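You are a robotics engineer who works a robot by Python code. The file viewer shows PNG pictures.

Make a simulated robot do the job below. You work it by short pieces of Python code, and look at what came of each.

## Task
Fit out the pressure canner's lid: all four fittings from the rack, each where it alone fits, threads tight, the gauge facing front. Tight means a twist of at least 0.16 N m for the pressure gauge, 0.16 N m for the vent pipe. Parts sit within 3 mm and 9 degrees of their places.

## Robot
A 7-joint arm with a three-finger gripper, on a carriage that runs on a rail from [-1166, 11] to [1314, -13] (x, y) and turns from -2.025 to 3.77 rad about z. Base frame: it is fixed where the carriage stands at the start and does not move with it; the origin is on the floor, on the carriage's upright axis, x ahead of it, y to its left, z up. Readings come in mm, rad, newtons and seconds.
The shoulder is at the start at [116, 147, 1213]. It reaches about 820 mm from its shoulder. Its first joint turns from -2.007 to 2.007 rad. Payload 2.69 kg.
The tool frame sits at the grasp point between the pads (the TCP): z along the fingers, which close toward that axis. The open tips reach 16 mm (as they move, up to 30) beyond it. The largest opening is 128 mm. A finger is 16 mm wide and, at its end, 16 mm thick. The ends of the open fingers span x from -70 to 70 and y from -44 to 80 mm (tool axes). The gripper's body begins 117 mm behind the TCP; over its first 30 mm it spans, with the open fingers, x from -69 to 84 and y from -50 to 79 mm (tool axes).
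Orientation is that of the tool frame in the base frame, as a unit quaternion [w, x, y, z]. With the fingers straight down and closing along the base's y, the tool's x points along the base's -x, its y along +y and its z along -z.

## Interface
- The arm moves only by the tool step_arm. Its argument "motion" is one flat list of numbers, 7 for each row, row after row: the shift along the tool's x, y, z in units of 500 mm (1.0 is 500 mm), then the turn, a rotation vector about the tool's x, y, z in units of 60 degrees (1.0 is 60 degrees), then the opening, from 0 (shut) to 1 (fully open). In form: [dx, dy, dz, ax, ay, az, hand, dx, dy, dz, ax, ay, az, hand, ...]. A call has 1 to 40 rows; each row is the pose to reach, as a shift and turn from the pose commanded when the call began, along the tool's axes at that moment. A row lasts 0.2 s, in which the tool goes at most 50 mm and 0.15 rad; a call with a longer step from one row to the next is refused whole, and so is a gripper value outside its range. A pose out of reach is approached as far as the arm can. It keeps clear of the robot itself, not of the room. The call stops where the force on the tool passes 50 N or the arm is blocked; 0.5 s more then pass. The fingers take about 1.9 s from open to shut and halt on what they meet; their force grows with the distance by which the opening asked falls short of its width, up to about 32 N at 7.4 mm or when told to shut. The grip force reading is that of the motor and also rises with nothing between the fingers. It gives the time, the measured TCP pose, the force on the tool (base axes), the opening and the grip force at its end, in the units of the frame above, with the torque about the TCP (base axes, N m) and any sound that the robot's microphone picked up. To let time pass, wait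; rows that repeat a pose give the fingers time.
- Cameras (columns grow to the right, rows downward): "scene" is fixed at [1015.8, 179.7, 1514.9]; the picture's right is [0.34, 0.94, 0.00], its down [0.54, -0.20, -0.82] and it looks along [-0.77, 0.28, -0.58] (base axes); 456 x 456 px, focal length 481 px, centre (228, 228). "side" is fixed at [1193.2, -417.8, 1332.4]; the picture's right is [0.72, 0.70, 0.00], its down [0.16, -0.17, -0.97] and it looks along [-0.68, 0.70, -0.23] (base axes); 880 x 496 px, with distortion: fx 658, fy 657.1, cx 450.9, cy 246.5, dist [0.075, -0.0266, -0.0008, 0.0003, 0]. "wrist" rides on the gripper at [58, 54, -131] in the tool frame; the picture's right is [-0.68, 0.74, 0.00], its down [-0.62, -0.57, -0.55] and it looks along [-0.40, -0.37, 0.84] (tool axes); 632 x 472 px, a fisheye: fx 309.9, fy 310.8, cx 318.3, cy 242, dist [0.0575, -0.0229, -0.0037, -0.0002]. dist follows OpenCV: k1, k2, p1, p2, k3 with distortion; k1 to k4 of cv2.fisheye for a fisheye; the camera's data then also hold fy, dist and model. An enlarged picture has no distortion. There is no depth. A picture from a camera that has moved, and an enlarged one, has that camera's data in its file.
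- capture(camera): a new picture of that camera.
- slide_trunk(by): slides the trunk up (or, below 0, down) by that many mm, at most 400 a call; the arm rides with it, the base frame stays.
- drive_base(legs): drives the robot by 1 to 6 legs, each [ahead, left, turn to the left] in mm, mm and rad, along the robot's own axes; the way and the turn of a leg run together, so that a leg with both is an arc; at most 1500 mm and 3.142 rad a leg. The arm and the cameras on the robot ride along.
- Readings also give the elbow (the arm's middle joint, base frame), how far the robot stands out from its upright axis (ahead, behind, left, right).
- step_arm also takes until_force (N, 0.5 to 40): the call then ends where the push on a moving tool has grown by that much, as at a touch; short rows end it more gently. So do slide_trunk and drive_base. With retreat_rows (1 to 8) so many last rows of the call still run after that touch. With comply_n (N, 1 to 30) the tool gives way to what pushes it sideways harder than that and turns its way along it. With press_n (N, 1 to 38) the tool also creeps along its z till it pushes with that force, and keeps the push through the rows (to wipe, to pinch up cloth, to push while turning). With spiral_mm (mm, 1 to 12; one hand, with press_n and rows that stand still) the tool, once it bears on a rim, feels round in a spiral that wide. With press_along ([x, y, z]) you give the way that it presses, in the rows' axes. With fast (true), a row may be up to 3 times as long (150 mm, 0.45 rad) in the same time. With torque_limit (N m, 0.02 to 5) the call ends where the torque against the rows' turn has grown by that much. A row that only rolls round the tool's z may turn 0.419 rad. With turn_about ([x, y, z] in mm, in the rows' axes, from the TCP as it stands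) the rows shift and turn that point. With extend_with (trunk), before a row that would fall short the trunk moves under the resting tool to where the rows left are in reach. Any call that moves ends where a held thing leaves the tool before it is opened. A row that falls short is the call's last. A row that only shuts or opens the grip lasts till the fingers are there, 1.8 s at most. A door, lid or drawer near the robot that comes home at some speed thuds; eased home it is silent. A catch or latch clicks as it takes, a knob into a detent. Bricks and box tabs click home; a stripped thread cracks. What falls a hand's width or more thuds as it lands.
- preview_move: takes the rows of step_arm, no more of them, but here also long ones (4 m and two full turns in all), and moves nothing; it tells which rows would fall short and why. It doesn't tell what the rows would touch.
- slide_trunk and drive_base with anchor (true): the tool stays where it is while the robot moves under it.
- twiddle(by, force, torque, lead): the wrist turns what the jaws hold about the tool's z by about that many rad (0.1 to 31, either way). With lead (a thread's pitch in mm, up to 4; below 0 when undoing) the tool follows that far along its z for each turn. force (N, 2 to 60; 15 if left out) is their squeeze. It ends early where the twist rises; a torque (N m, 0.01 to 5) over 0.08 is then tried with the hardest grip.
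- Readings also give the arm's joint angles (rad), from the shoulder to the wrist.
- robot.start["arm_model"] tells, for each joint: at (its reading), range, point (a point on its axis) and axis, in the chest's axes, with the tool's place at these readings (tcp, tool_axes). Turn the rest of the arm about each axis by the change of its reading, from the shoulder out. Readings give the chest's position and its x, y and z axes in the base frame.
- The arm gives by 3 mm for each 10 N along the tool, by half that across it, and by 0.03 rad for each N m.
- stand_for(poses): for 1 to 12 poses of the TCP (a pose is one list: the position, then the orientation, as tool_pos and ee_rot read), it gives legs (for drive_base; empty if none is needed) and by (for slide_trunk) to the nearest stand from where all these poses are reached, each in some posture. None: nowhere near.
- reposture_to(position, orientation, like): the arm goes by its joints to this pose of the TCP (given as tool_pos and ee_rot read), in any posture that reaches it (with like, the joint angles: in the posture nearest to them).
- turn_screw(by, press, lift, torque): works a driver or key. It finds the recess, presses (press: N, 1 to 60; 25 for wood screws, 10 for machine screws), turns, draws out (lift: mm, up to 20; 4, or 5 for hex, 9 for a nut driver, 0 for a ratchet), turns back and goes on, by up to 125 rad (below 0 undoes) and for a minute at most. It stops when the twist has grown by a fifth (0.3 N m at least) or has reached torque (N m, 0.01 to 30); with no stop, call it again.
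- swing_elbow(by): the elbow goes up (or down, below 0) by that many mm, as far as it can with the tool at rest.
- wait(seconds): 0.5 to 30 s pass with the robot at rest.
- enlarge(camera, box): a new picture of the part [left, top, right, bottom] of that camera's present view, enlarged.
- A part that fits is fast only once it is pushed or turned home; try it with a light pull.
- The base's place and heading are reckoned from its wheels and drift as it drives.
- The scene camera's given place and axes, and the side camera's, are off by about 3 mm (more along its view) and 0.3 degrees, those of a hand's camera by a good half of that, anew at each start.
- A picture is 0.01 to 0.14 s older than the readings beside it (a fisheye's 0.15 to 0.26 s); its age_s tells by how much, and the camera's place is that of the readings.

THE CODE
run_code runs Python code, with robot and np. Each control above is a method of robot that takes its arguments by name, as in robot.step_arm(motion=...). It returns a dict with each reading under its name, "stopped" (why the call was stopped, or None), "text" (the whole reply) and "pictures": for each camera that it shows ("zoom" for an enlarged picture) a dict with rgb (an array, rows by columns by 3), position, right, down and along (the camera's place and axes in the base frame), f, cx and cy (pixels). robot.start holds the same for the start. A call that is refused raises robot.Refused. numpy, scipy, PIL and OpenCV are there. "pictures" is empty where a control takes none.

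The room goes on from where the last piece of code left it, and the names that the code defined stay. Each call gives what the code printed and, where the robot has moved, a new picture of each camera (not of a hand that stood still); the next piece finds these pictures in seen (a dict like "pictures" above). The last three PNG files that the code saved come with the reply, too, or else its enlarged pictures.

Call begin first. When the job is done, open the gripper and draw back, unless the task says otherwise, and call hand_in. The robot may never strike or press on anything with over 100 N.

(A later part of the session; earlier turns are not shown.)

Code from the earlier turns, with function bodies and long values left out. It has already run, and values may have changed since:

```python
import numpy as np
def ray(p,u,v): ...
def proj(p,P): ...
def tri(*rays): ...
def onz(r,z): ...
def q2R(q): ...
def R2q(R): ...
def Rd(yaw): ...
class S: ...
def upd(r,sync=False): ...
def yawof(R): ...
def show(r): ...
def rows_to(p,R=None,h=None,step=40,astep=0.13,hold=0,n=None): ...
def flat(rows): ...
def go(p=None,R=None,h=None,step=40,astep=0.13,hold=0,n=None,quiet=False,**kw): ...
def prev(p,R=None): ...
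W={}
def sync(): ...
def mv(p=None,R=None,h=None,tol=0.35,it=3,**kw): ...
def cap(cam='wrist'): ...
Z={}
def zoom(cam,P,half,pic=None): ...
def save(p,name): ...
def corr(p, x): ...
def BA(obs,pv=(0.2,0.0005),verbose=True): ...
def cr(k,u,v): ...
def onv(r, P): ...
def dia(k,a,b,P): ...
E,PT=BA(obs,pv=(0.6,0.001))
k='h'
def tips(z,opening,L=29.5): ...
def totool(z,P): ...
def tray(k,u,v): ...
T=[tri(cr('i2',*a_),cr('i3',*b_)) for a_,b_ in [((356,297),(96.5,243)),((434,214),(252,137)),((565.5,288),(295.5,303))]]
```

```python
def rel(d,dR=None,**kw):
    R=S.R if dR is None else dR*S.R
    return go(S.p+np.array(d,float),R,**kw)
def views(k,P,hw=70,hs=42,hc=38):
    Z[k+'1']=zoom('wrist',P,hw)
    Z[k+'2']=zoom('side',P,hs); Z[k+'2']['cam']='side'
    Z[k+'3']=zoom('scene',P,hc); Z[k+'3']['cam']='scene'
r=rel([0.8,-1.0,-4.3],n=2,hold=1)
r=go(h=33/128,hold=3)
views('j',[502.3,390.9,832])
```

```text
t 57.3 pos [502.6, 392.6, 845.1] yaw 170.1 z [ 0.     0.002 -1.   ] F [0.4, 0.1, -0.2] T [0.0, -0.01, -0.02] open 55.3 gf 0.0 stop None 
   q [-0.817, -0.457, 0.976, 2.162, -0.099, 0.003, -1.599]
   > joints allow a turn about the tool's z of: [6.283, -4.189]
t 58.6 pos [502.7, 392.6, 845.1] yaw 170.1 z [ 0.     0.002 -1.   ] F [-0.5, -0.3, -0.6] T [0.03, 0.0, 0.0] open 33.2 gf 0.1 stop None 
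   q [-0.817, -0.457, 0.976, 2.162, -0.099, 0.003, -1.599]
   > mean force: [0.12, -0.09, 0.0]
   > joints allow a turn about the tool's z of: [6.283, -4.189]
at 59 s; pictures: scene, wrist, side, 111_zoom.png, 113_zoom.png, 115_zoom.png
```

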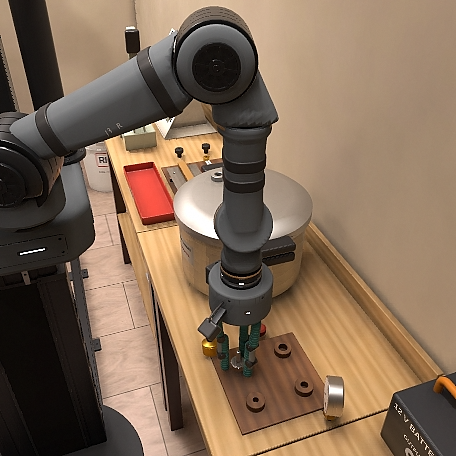

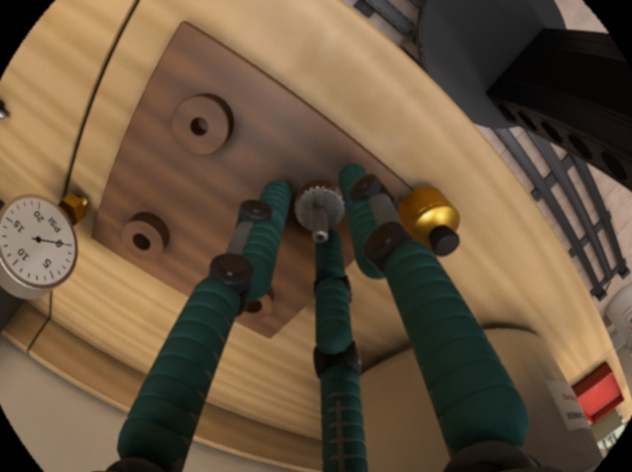

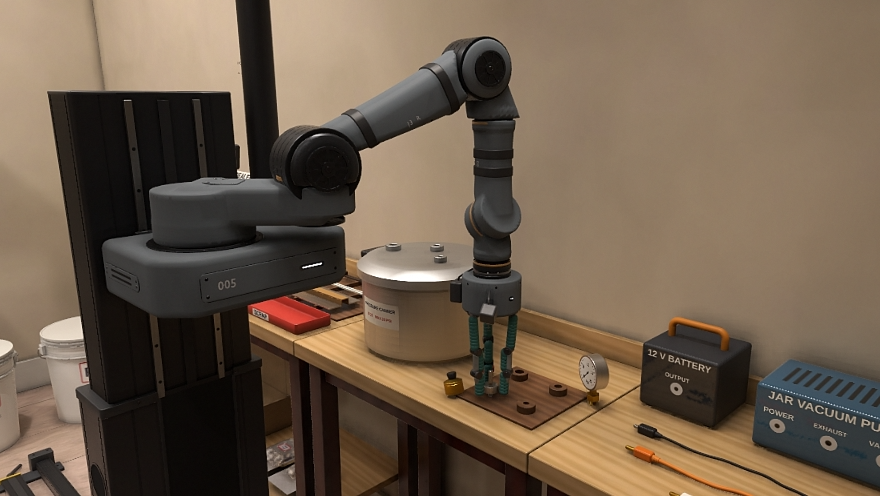

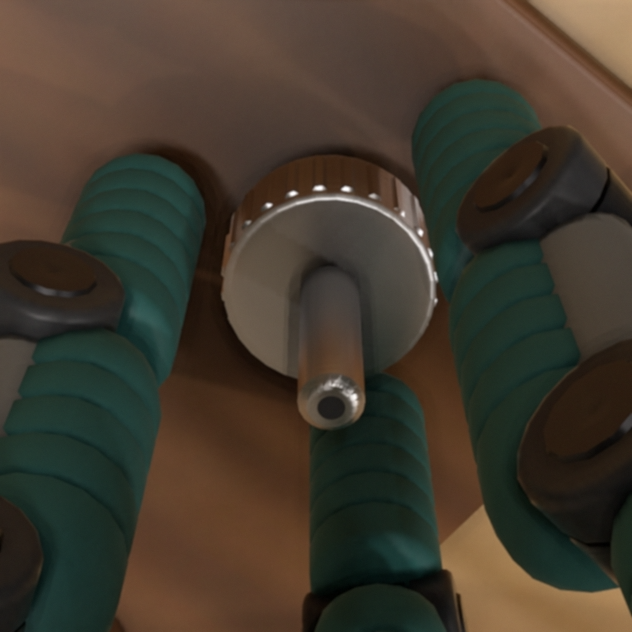

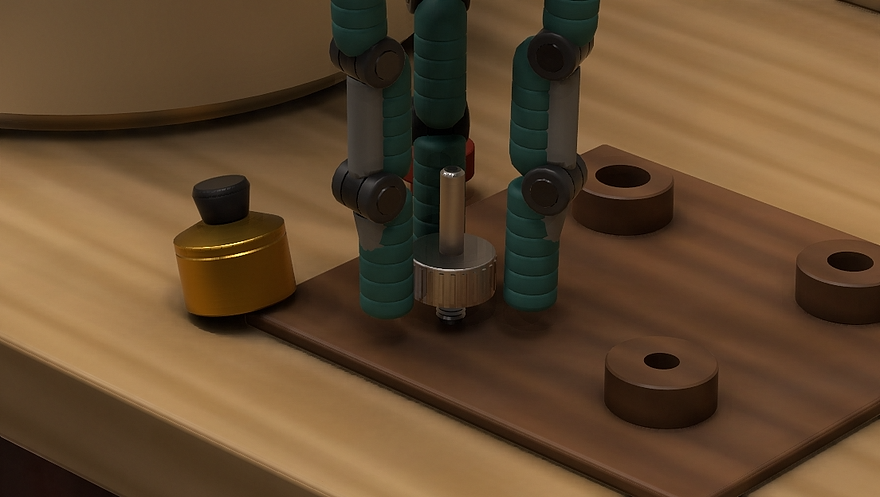

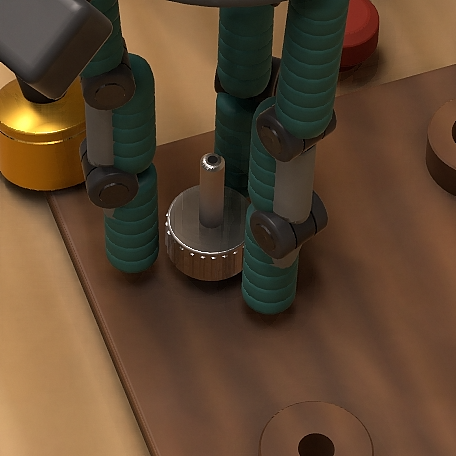

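```python
a1=onz(tray('j1',331.5,407),845.1-853.3);a2=onz(tray('j1',329,287),845.1-827.4)
print(a1,a2,S.R.apply(a1),S.R.apply(a2))
r=rel([-0.2,-1.6,0],n=1,hold=1)
views('j',[502.3,390.9,832])
```

```text
[-0.1888863  2.2795423 -8.2      ] [ 0.53235974  2.76660155 17.7       ] [-0.58185506 -2.21211117  8.2       ] [  0.04385668  -2.81701395 -17.7       ]
t 59.2 pos [502.5, 390.6, 843.4] yaw 170.1 z [ 0.     0.002 -1.   ] F [0.5, -0.3, 1.4] T [0.02, -0.03, 0.0] open 33.2 gf 0.2 stop None 
   q [-0.808, -0.464, 0.976, 2.168, -0.099, -0.002, -1.597]
   > joints allow a turn about the tool's z of: [6.283, -4.189]
at 59 s; pictures: scene, wrist, side, 119_zoom.png, 121_zoom.png, 123_zoom.png
```

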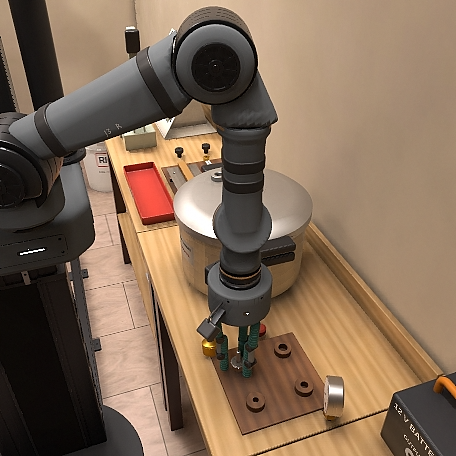

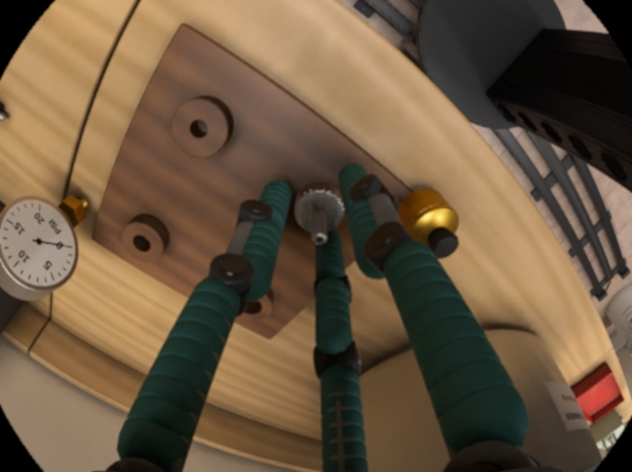

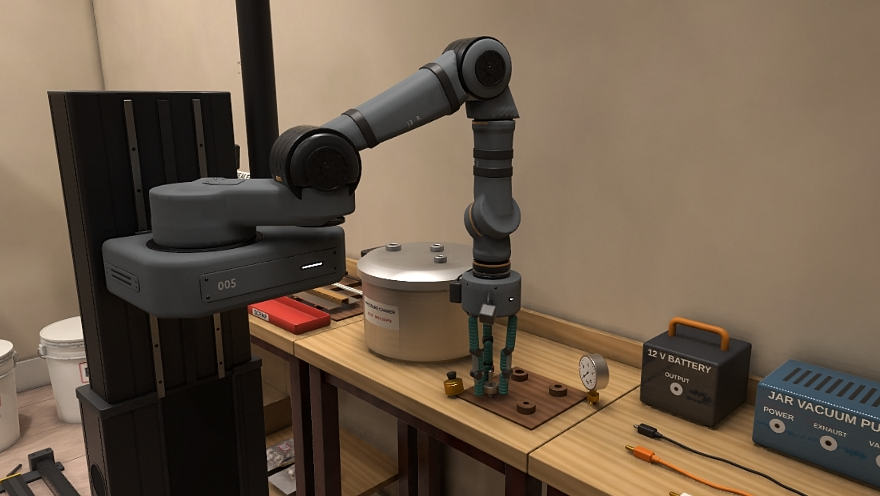

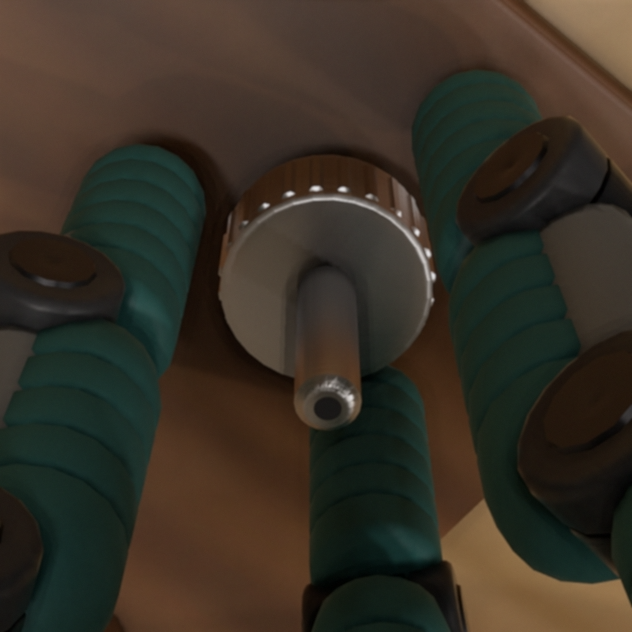

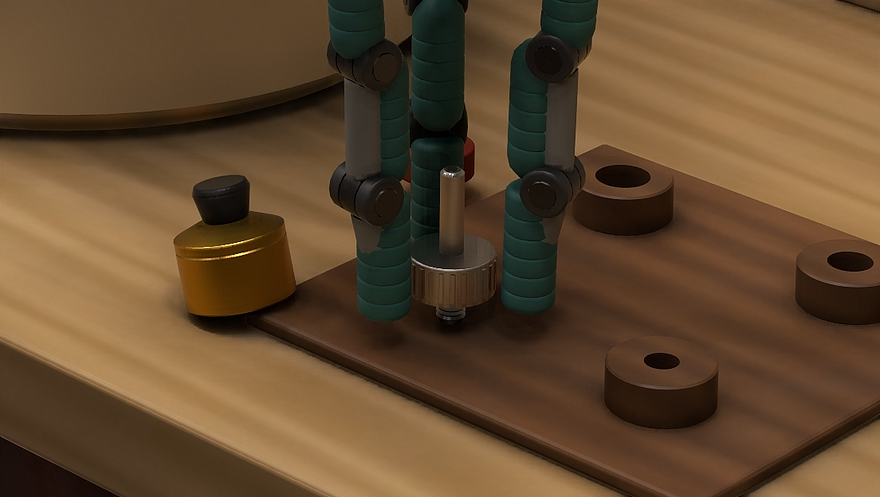

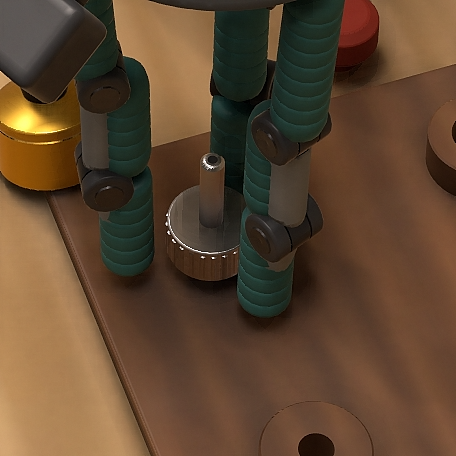

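```python
r=go(h=24/128,hold=2)
r=go(h=0,hold=2)
r=rel([0,0,40],step=8,hold=1)
views('k',np.array(r['tool_pos'])+[0,0,-15])
```

```text
t 60.2 pos [502.4, 390.6, 843.4] yaw 170.1 z [ 0.     0.002 -1.   ] F [0.4, 0.3, 0.1] T [0.01, 0.0, 0.01] open 25.5 gf 3.8 stop None 
   q [-0.808, -0.464, 0.976, 2.166, -0.099, -0.002, -1.597]
   > mean force: [0.3, -0.25, 0.08]
   > joints allow a turn about the tool's z of: [6.283, -4.189]
t 61.4 pos [502.4, 390.6, 843.3] yaw 170.1 z [ 0.     0.002 -1.   ] F [-0.7, -0.7, -0.1] T [0.0, -0.01, -0.01] open 25.5 gf 28.9 stop None 
   q [-0.808, -0.464, 0.976, 2.166, -0.099, -0.002, -1.597]
   > mean force: [-0.09, -0.26, 0.06]
   > joints allow a turn about the tool's z of: [6.283, -4.189]
t 62.8 pos [500.8, 388.1, 885.8] yaw 170.1 z [ 0.     0.002 -1.   ] F [0.2, 0.0, -0.1] T [0.05, -0.01, 0.02] open 25.5 gf 28.6 stop None 
   q [-0.791, -0.494, 0.819, 2.222, -0.028, 0.117, -1.716]
   > joints allow a turn about the tool's z of: [5.061, -1.396]
at 63 s; pictures: scene, wrist, side, 129_zoom.png, 131_zoom.png, 133_zoom.png
```

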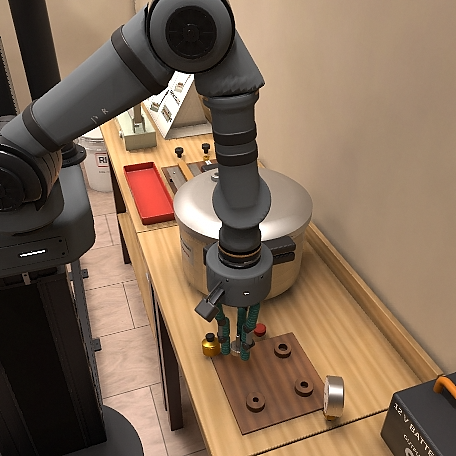

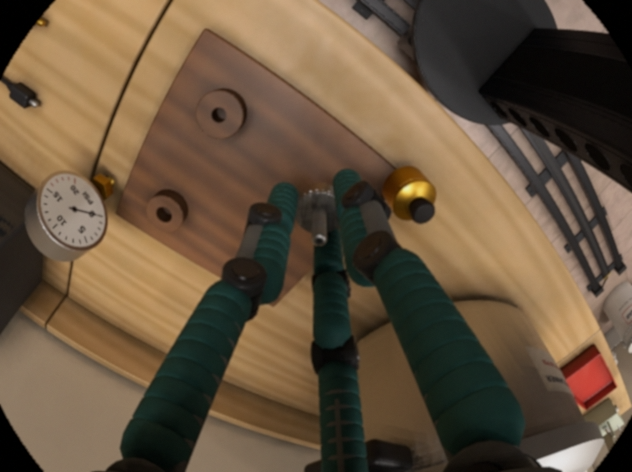

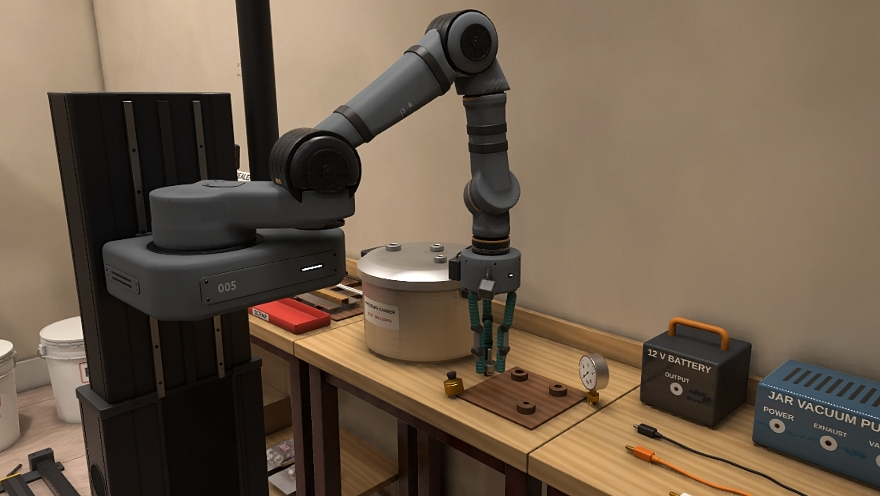

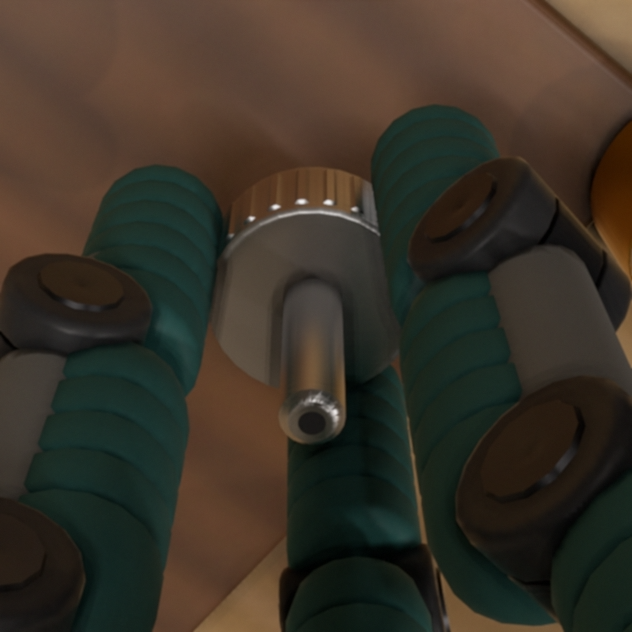

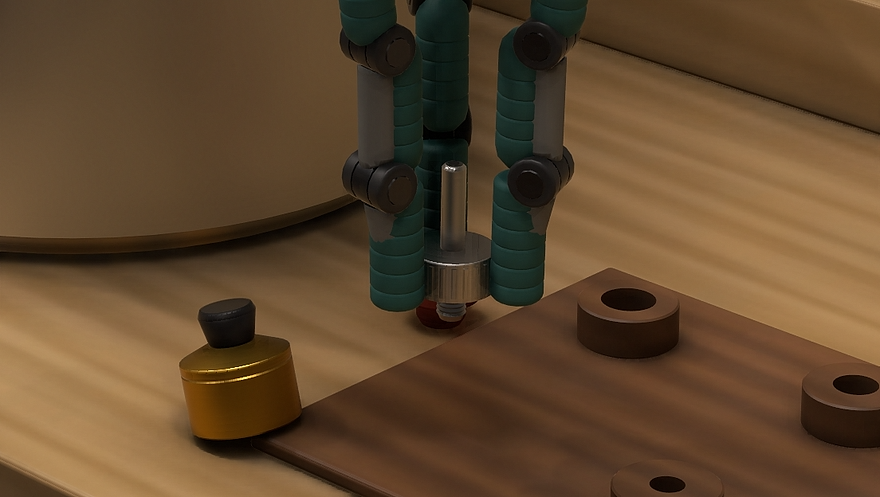

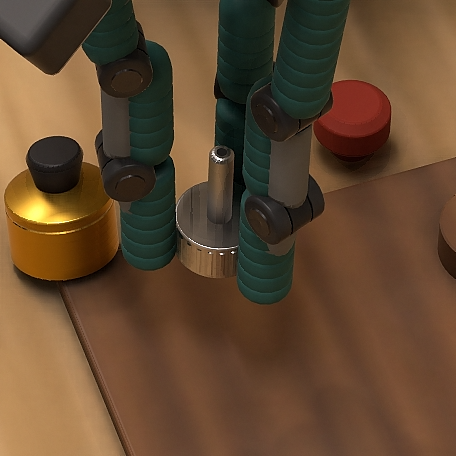

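```python
r=go([502,391,1110],step=30)
r=go([295.2,475,1100],step=30,hold=1)
print(S.p)
sync()
r=go([295.2,475,1054],Rd(170),step=12,hold=1)
views('l',[295.2,475,1018],hw=60,hs=36,hc=38)
```

```text
t 64.9 pos [501.3, 391.5, 1109.6] yaw 170.1 z [ 0.     0.002 -1.   ] F [-0.7, 0.4, -0.4] T [0.0, 0.01, 0.01] open 25.5 gf 28.8 stop None 
   q [-0.794, -0.496, 0.178, 2.023, -0.298, 1.103, -1.979]
   > joints allow a turn about the tool's z of: [5.411, -1.047]
t 67.2 pos [295.2, 475.7, 1100.5] yaw 170.1 z [ 0.     0.002 -1.   ] F [-0.5, -0.1, -0.4] T [-0.03, -0.03, -0.01] open 25.5 gf 29.1 stop None 
   q [-1.185, -0.6, 0.337, 1.829, -0.311, 1.145, -1.496]
   > joints allow a turn about the tool's z of: [4.712, -1.571]
[ 295.2  475.  1100. ]
t 68.7 pos [293.1, 475.1, 1053.5] yaw 170.1 z [ 0.     0.002 -1.   ] F [0.3, 0.6, -0.3] T [0.01, 0.0, 0.0] open 25.5 gf 29.1 stop None 
   q [-1.168, -0.63, 0.422, 1.913, -0.25, 0.939, -1.421]
   > joints allow a turn about the tool's z of: [4.712, -1.571]
at 69 s; pictures: scene, wrist, side, 139_zoom.png, 141_zoom.png, 143_zoom.png
```

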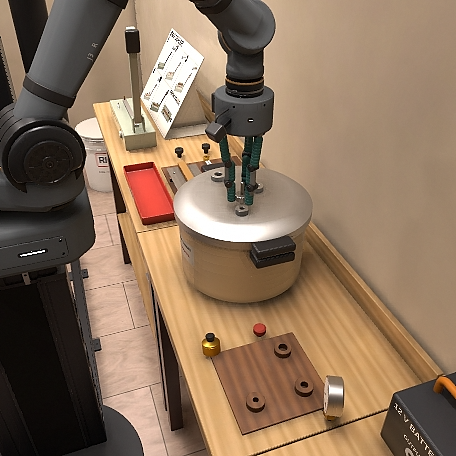

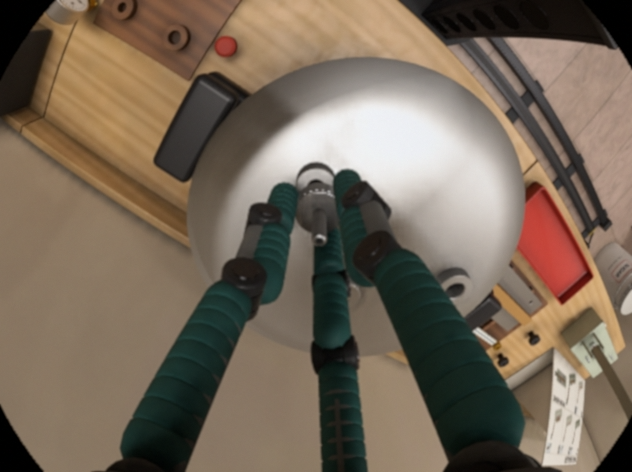

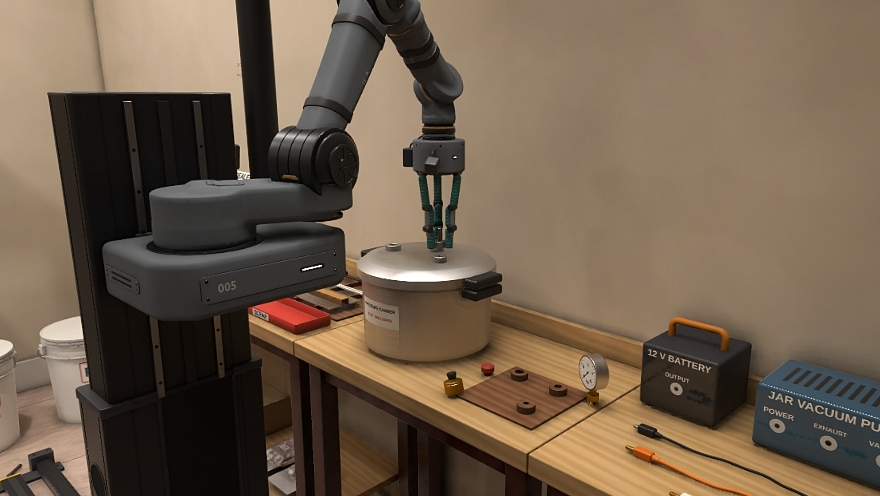

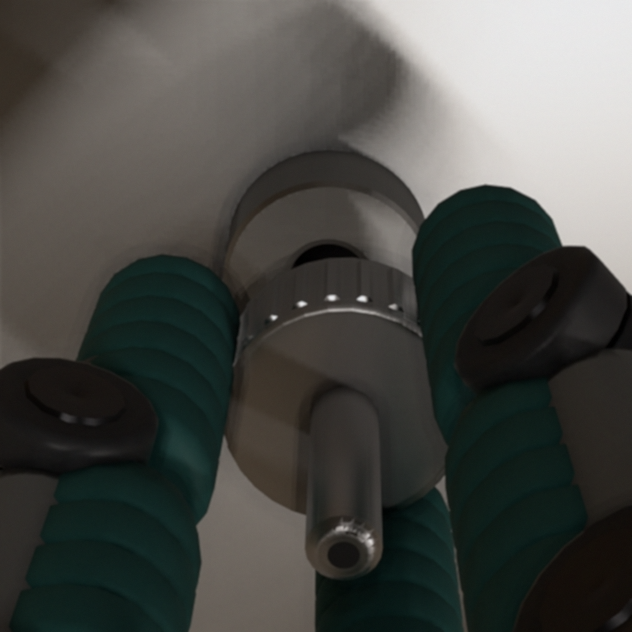

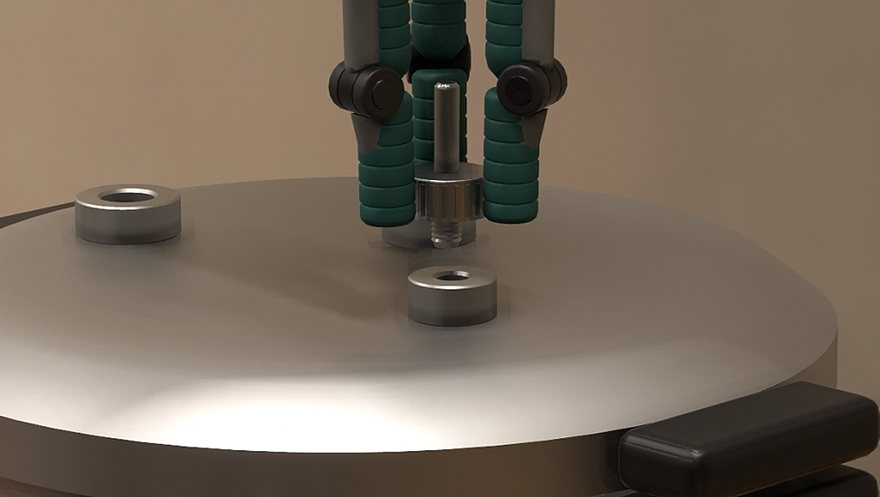

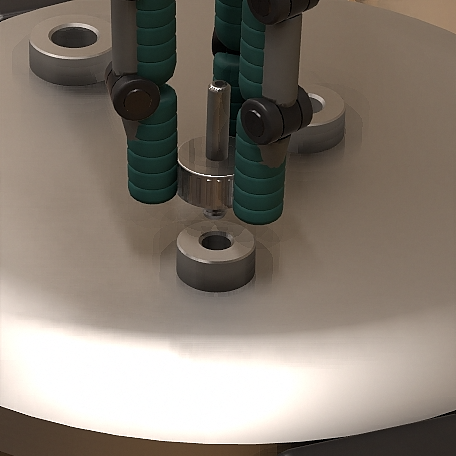

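```python
pe=tri(cr('l2',446.5,243),cr('l3',214.5,211.5)); pt=tri(cr('l2',446.5,85),cr('l3',218.5,85)); ph=tri(cr('l2',452.5,275),cr('l3',215,240.5))
print(pe,pt,ph)
print('wrist: port',onz(cr('l1',326,283),1005.5), 'pipe tip',onz(cr('l1',343.5,555),1053.5+10))
```

```text
(array([ 291.8,  475.8, 1016.6]), [0.16, 0.16]) (array([ 291.4,  476.2, 1063. ]), [0.31, 0.31]) (array([ 295.3,  474.8, 1007.9]), [0.1, 0.1])
wrist: port [ 294.56855656  476.05185787 1005.5       ] pipe tip [ 291.8983512   476.21571614 1063.5       ]
at 69 s; pictures: none, as the robot has not moved
```

```python
r=rel([3.2,-0.7,-5.5],n=2,hold=1)
views('m',[295.2,475,1018],hw=60,hs=30,hc=38)
```

```text
t 69.3 pos [296.5, 475.0, 1048.6] yaw 170.0 z [ 0.     0.002 -1.   ] F [0.0, 0.7, 0.1] T [-0.03, -0.01, -0.04] open 25.5 gf 29.2 stop None 
   q [-1.159, -0.632, 0.431, 1.925, -0.241, 0.915, -1.421]
   > joints allow a turn about the tool's z of: [4.712, -1.571]
at 69 s; pictures: scene, wrist, side, 147_zoom.png, 149_zoom.png, 151_zoom.png
```

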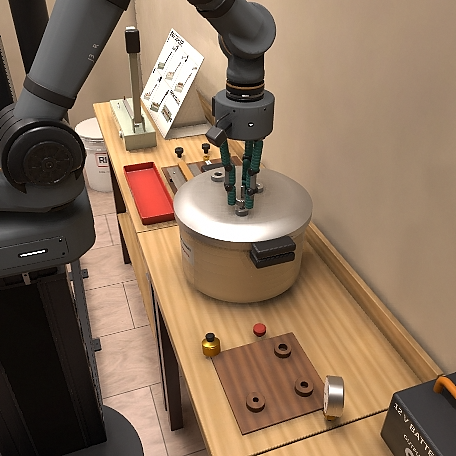

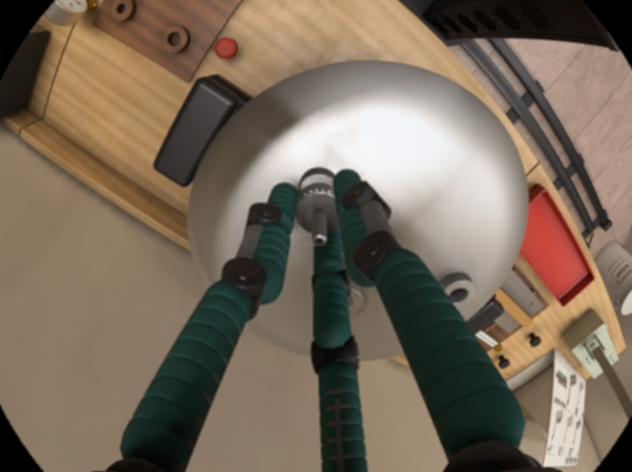

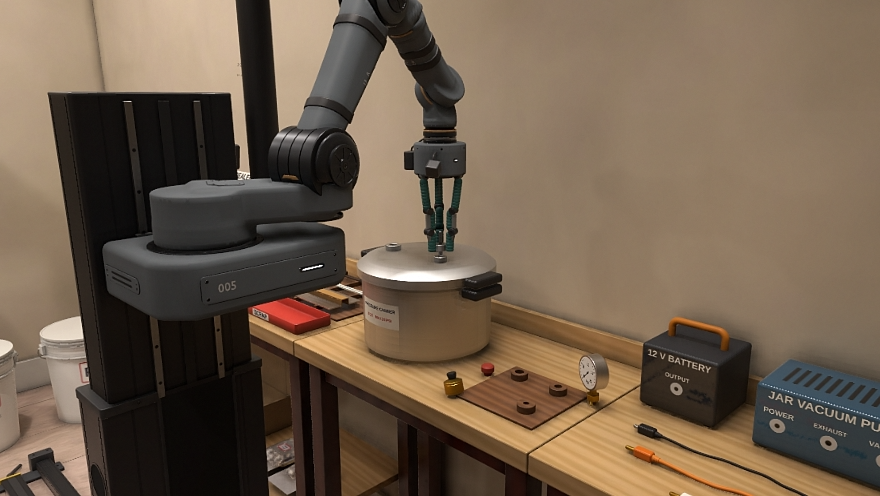

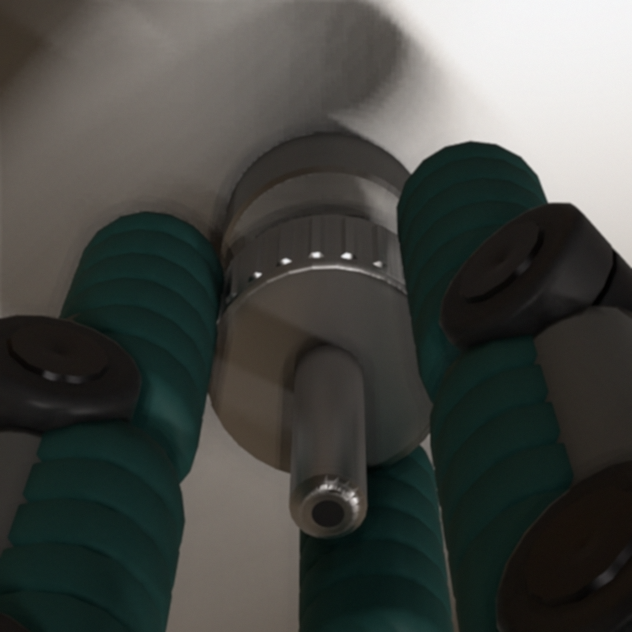

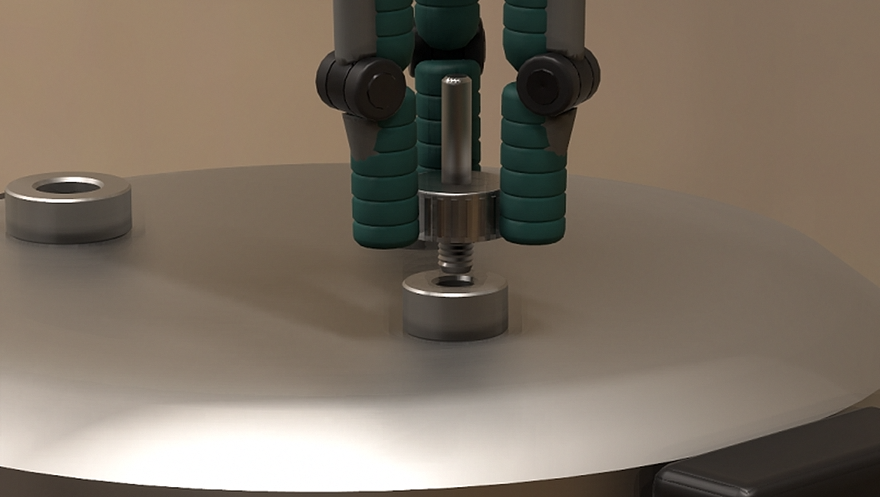

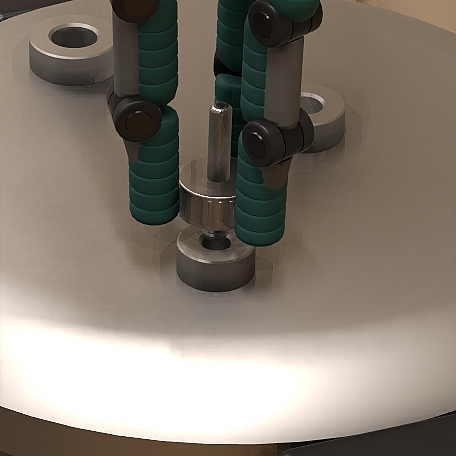

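```python
r=rel([0,0,-10],n=10,until_force=4)
r=robot.wait(seconds=0.6); upd(r); show(r)
views('m',[295.2,475,1018],hw=60,hs=30,hc=38)
```

```text
t 71.4 pos [295.6, 475.1, 1043.0] yaw 170.1 z [ 0.     0.002 -1.   ] F [0.0, -0.4, -0.1] T [0.03, 0.03, -0.02] open 25.5 gf 28.7 stop stopped in row 8: the force on the tool changed by as much as was asked; the commanded pose now lies on the row's line, as far along as the tool got 
   q [-1.157, -0.635, 0.443, 1.932, -0.234, 0.89, -1.412]
   > joints allow a turn about the tool's z of: [4.712, -1.571]
   > stopped in row 8: the force on the tool changed by as much as was asked; the commanded pose now lies on the row's line, as far along as the tool got
t 72.0 pos [295.6, 475.1, 1043.0] yaw 170.0 z [-0.002  0.002 -1.   ] F [-2.4, 0.1, 0.1] T [0.02, 0.08, -0.01] open 25.5 gf 29.4 stop None 
   q [-1.155, -0.635, 0.443, 1.934, -0.23, 0.888, -1.415]
   > mean force: [-1.23, 0.58, -0.36]
at 72 s; pictures: scene, wrist, side, 156_zoom.png, 158_zoom.png, 160_zoom.png
```

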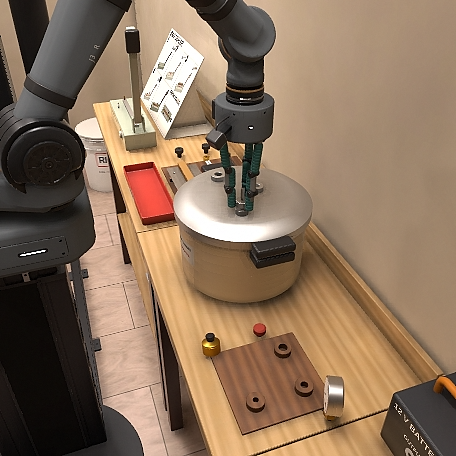

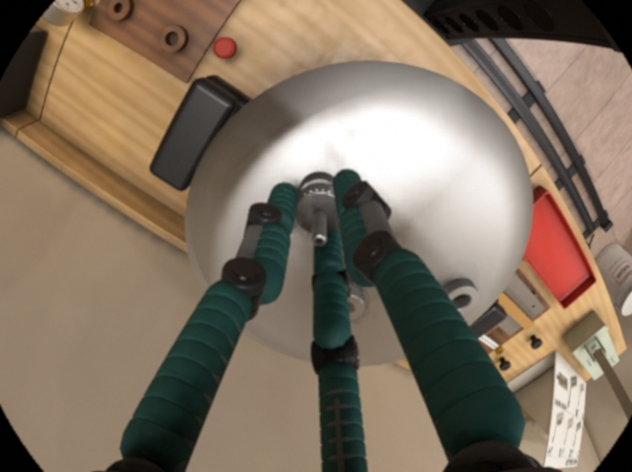

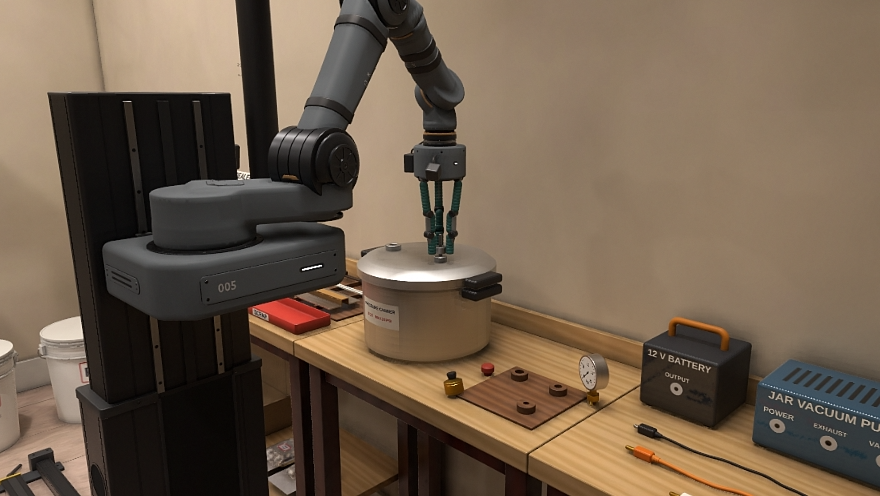

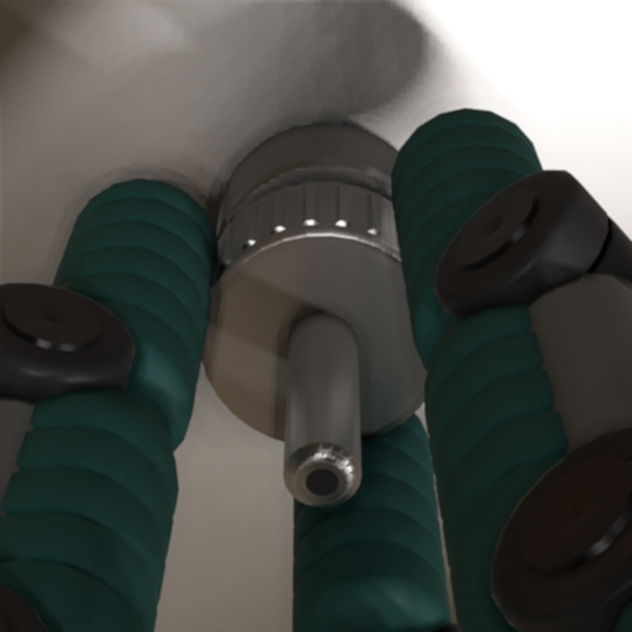

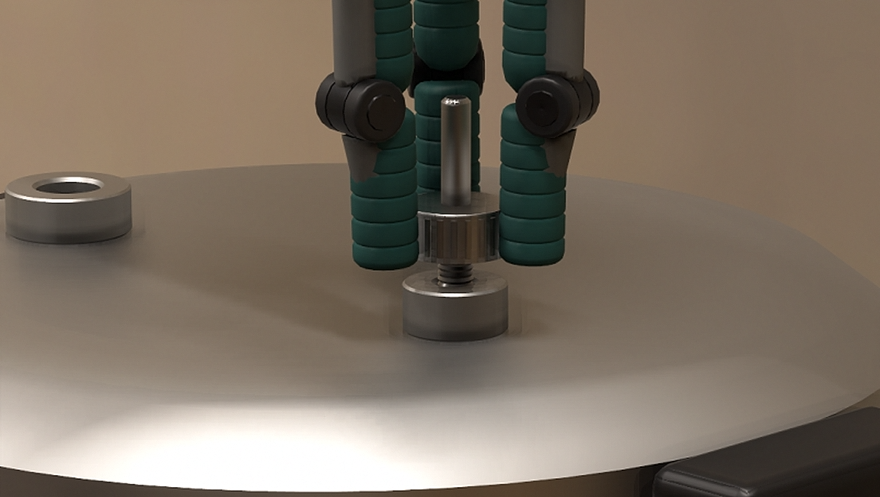

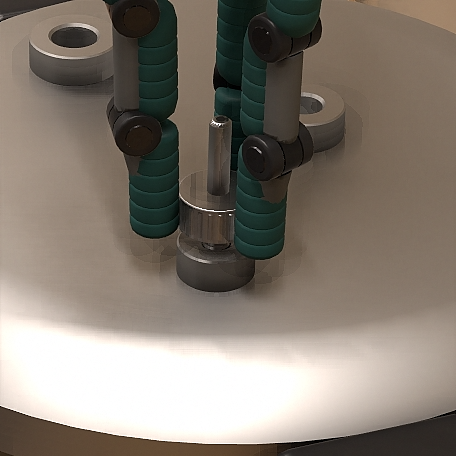

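```python
def roll(ang,per=0.15,dz=0,hold=0,h=None,**kw):
    h=S.h if h is None else h
    n=max(1,int(np.ceil(abs(ang)/per)))
    rows=[[0,0,dz*i/n/500,0,0,ang*i/n/(np.pi/3),h] for i in range(1,n+1)]
    rows+=[rows[-1]]*hold
    r=robot.step_arm(motion=flat(rows),**kw); S.h=h
    upd(r,True); show(r); return r
r=roll(0,hold=4,press_n=5)
r=roll(1.4,press_n=5,torque_limit=0.15)
r=roll(1.4,press_n=5,torque_limit=0.15) if not r['stopped'] else r
views('m',[295.2,475,1018],hw=60,hs=30,hc=38)
```

```text
t 73.2 pos [296.0, 474.8, 1039.5] yaw 170.0 z [-0.002  0.004 -1.   ] F [-2.0, -0.4, 5.3] T [0.0, 0.08, 0.02] open 25.5 gf 28.5 stop None 
   q [-1.154, -0.637, 0.45, 1.937, -0.227, 0.874, -1.408]
   > mean force: [-2.67, 0.85, 1.23]
   > joints allow a turn about the tool's z of: [4.712, -1.571]
t 75.6 pos [295.9, 474.9, 1039.1] yaw 89.8 z [ 0.001  0.004 -1.   ] F [-2.1, -0.2, 5.0] T [-0.03, 0.08, 0.0] open 25.5 gf 29.6 stop None 
   q [-1.272, -0.475, 0.426, 1.984, -0.222, 0.848, -0.045]
   > joints allow a turn about the tool's z of: [3.316, -2.967]
t 78.0 pos [295.3, 474.9, 1039.8] yaw 10.0 z [ 0.001  0.006 -1.   ] F [-2.3, 1.2, 4.9] T [-0.02, 0.06, 0.03] open 25.5 gf 28.9 stop None 
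   q [-1.422, -0.257, 0.403, 2.026, -0.216, 0.826, 1.292]
   > joints allow a turn about the tool's z of: [1.92, -4.363]
at 78 s; pictures: scene, wrist, side, 166_zoom.png, 168_zoom.png, 170_zoom.png
```

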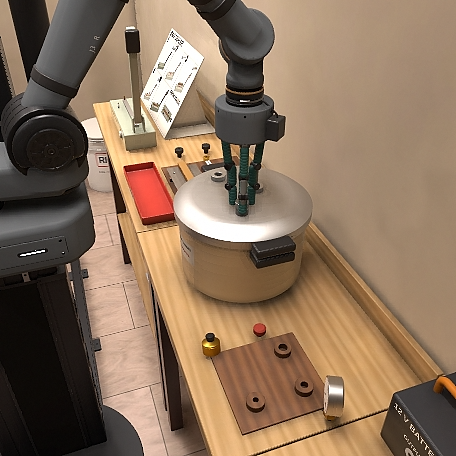

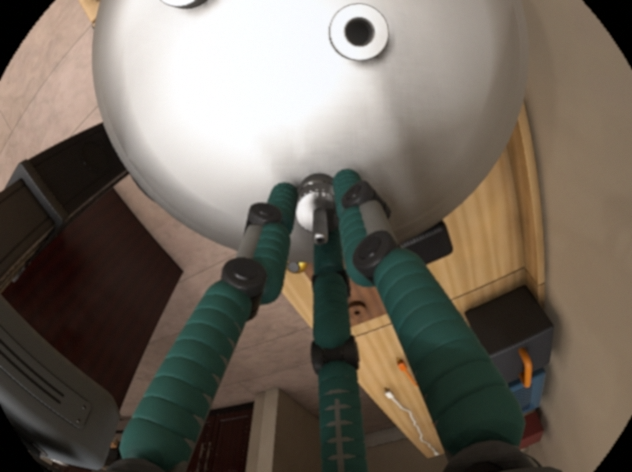

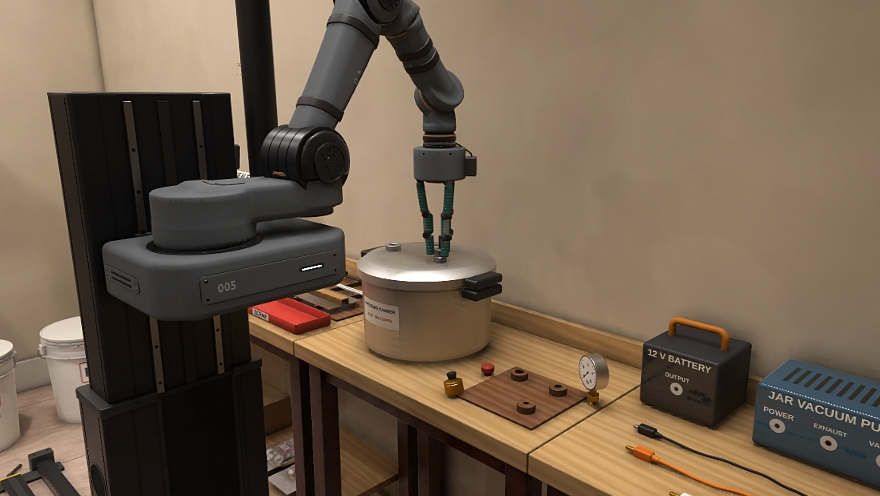

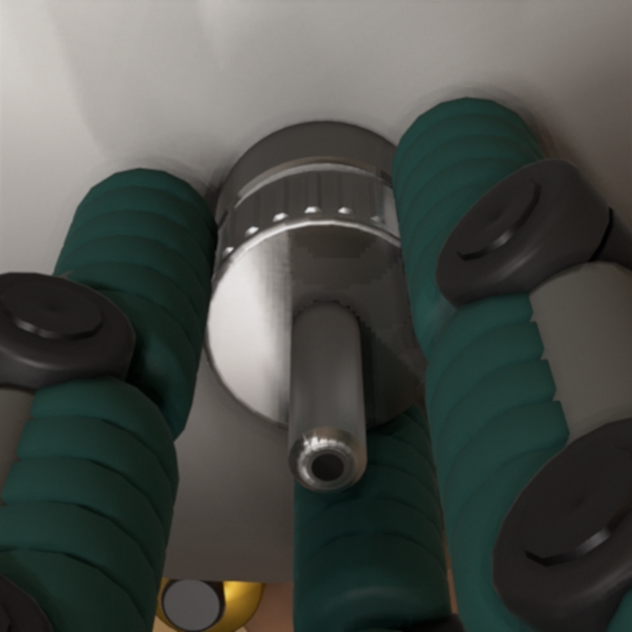

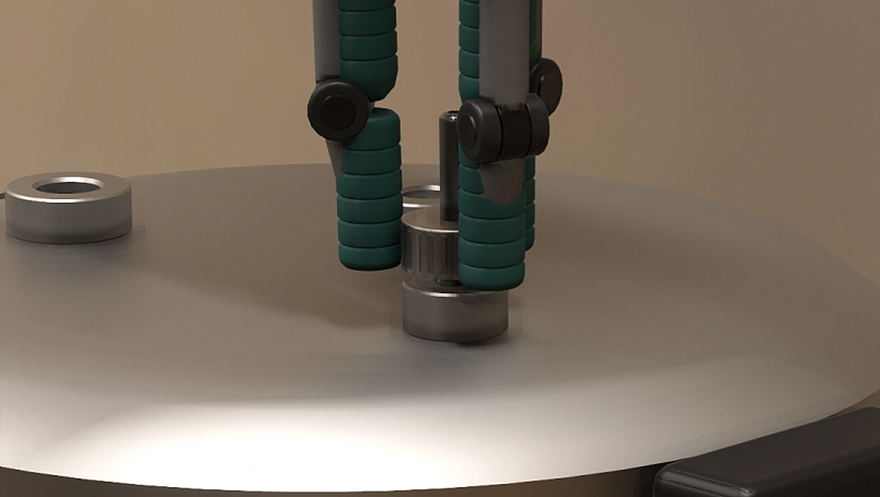

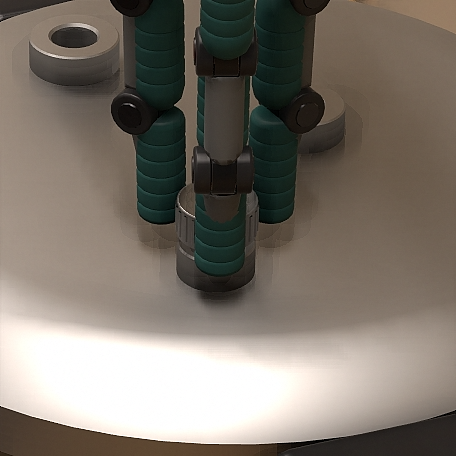

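```python
r=roll(1.4,press_n=5,torque_limit=0.15)
Z['n0']=zoom('side',[295.2,475,1018],30); Z['n0']['cam']='side'
r=rel([0,0,3.5],n=4,hold=3)
Z['n1']=zoom('side',[295.2,475,1018],30); Z['n1']['cam']='side'
```

```text
t 80.4 pos [295.4, 474.9, 1039.5] yaw -70.6 z [ 0.001  0.002 -1.   ] F [-2.8, 0.8, 6.1] T [-0.06, 0.02, 0.01] open 25.5 gf 29.0 stop None 
   q [-1.604, 0.012, 0.396, 2.042, -0.213, 0.817, 2.611]
   > joints allow a turn about the tool's z of: [0.524, -5.76]
t 81.9 pos [295.4, 474.9, 1039.5] yaw -70.6 z [ 0.001  0.002 -1.   ] F [-2.2, 2.7, -5.2] T [0.01, 0.0, 0.04] open 25.5 gf 29.1 stop None 
   q [-1.604, 0.012, 0.391, 2.047, -0.213, 0.815, 2.613]
   > mean force: [-2.46, 2.31, -5.22]
   > joints allow a turn about the tool's z of: [0.524, -5.76]
at 82 s; pictures: scene, wrist, side, 174_zoom.png, 177_zoom.png
```

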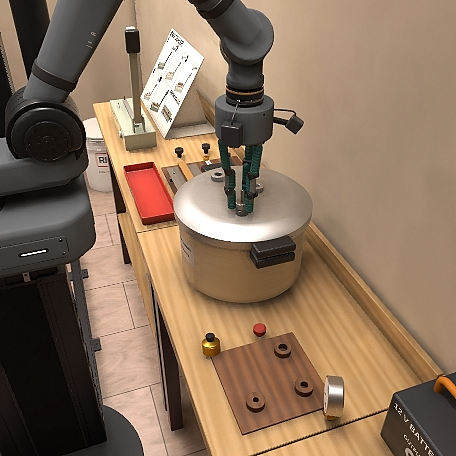

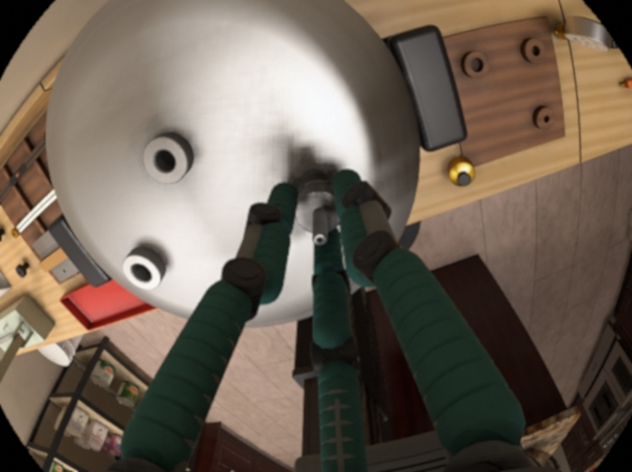

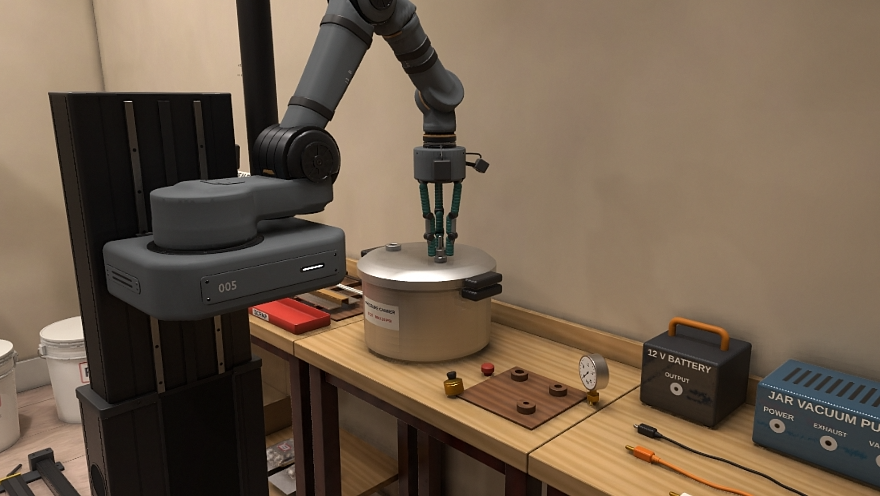

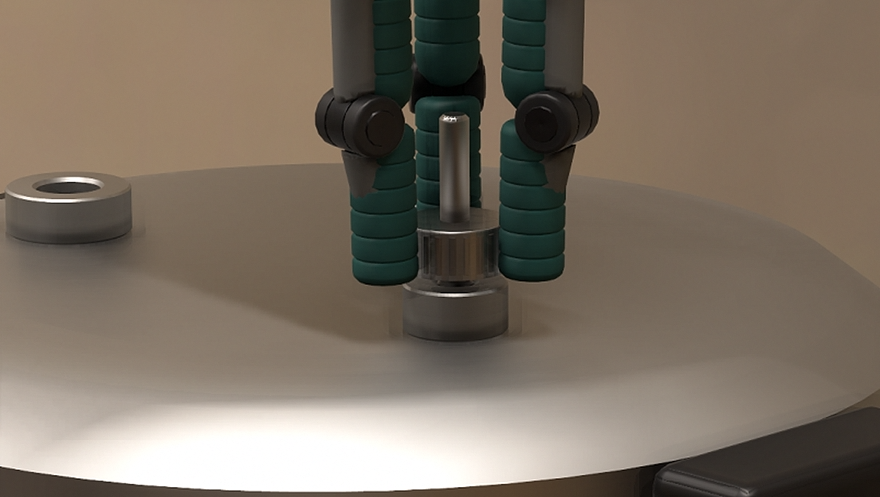

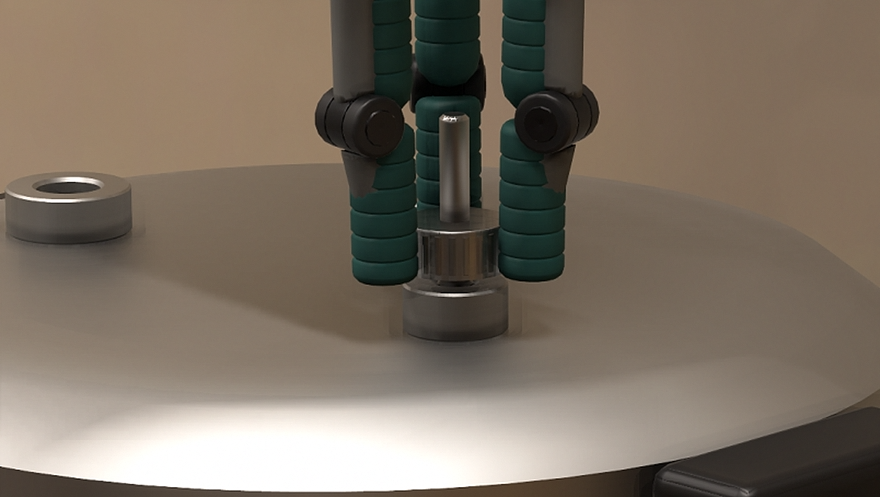

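```python
r=rel([-0.3,0.3,-1.6],n=2,hold=3)
r=go(h=38/128,hold=2)
r=roll(-4.2,per=0.3,dz=-1.5,hold=1)
views('m',[295.2,475,1018],hw=60,hs=30,hc=38)
```

```text
t 83.0 pos [295.4, 474.9, 1039.5] yaw -70.6 z [ 0.001  0.002 -1.   ] F [-2.9, 1.3, -0.1] T [-0.04, -0.01, 0.05] open 25.5 gf 28.7 stop None 
   q [-1.604, 0.012, 0.394, 2.044, -0.213, 0.817, 2.613]
   > mean force: [-2.72, 1.06, 0.33]
   > joints allow a turn about the tool's z of: [0.524, -5.76]
t 84.0 pos [296.8, 474.3, 1038.5] yaw -70.6 z [ 0.001  0.002 -1.   ] F [0.2, 0.5, -0.2] T [-0.04, 0.02, -0.01] open 38.3 gf 0.0 stop None 
   q [-1.604, 0.012, 0.394, 2.044, -0.213, 0.815, 2.611]
   > mean force: [-0.46, 0.32, -0.04]
   > joints allow a turn about the tool's z of: [0.524, -5.76]
t 87.4 pos [295.9, 475.2, 1040.9] yaw 170.4 z [ 0.004 -0.    -1.   ] F [0.9, 0.0, -0.2] T [0.01, 0.02, -0.01] open 38.3 gf 0.1 stop None 
   q [-1.087, -0.733, 0.469, 1.895, -0.244, 0.906, -1.389]
   > joints allow a turn about the tool's z of: [4.712, -1.571]
at 87 s; pictures: scene, wrist, side, 183_zoom.png, 185_zoom.png, 187_zoom.png
```

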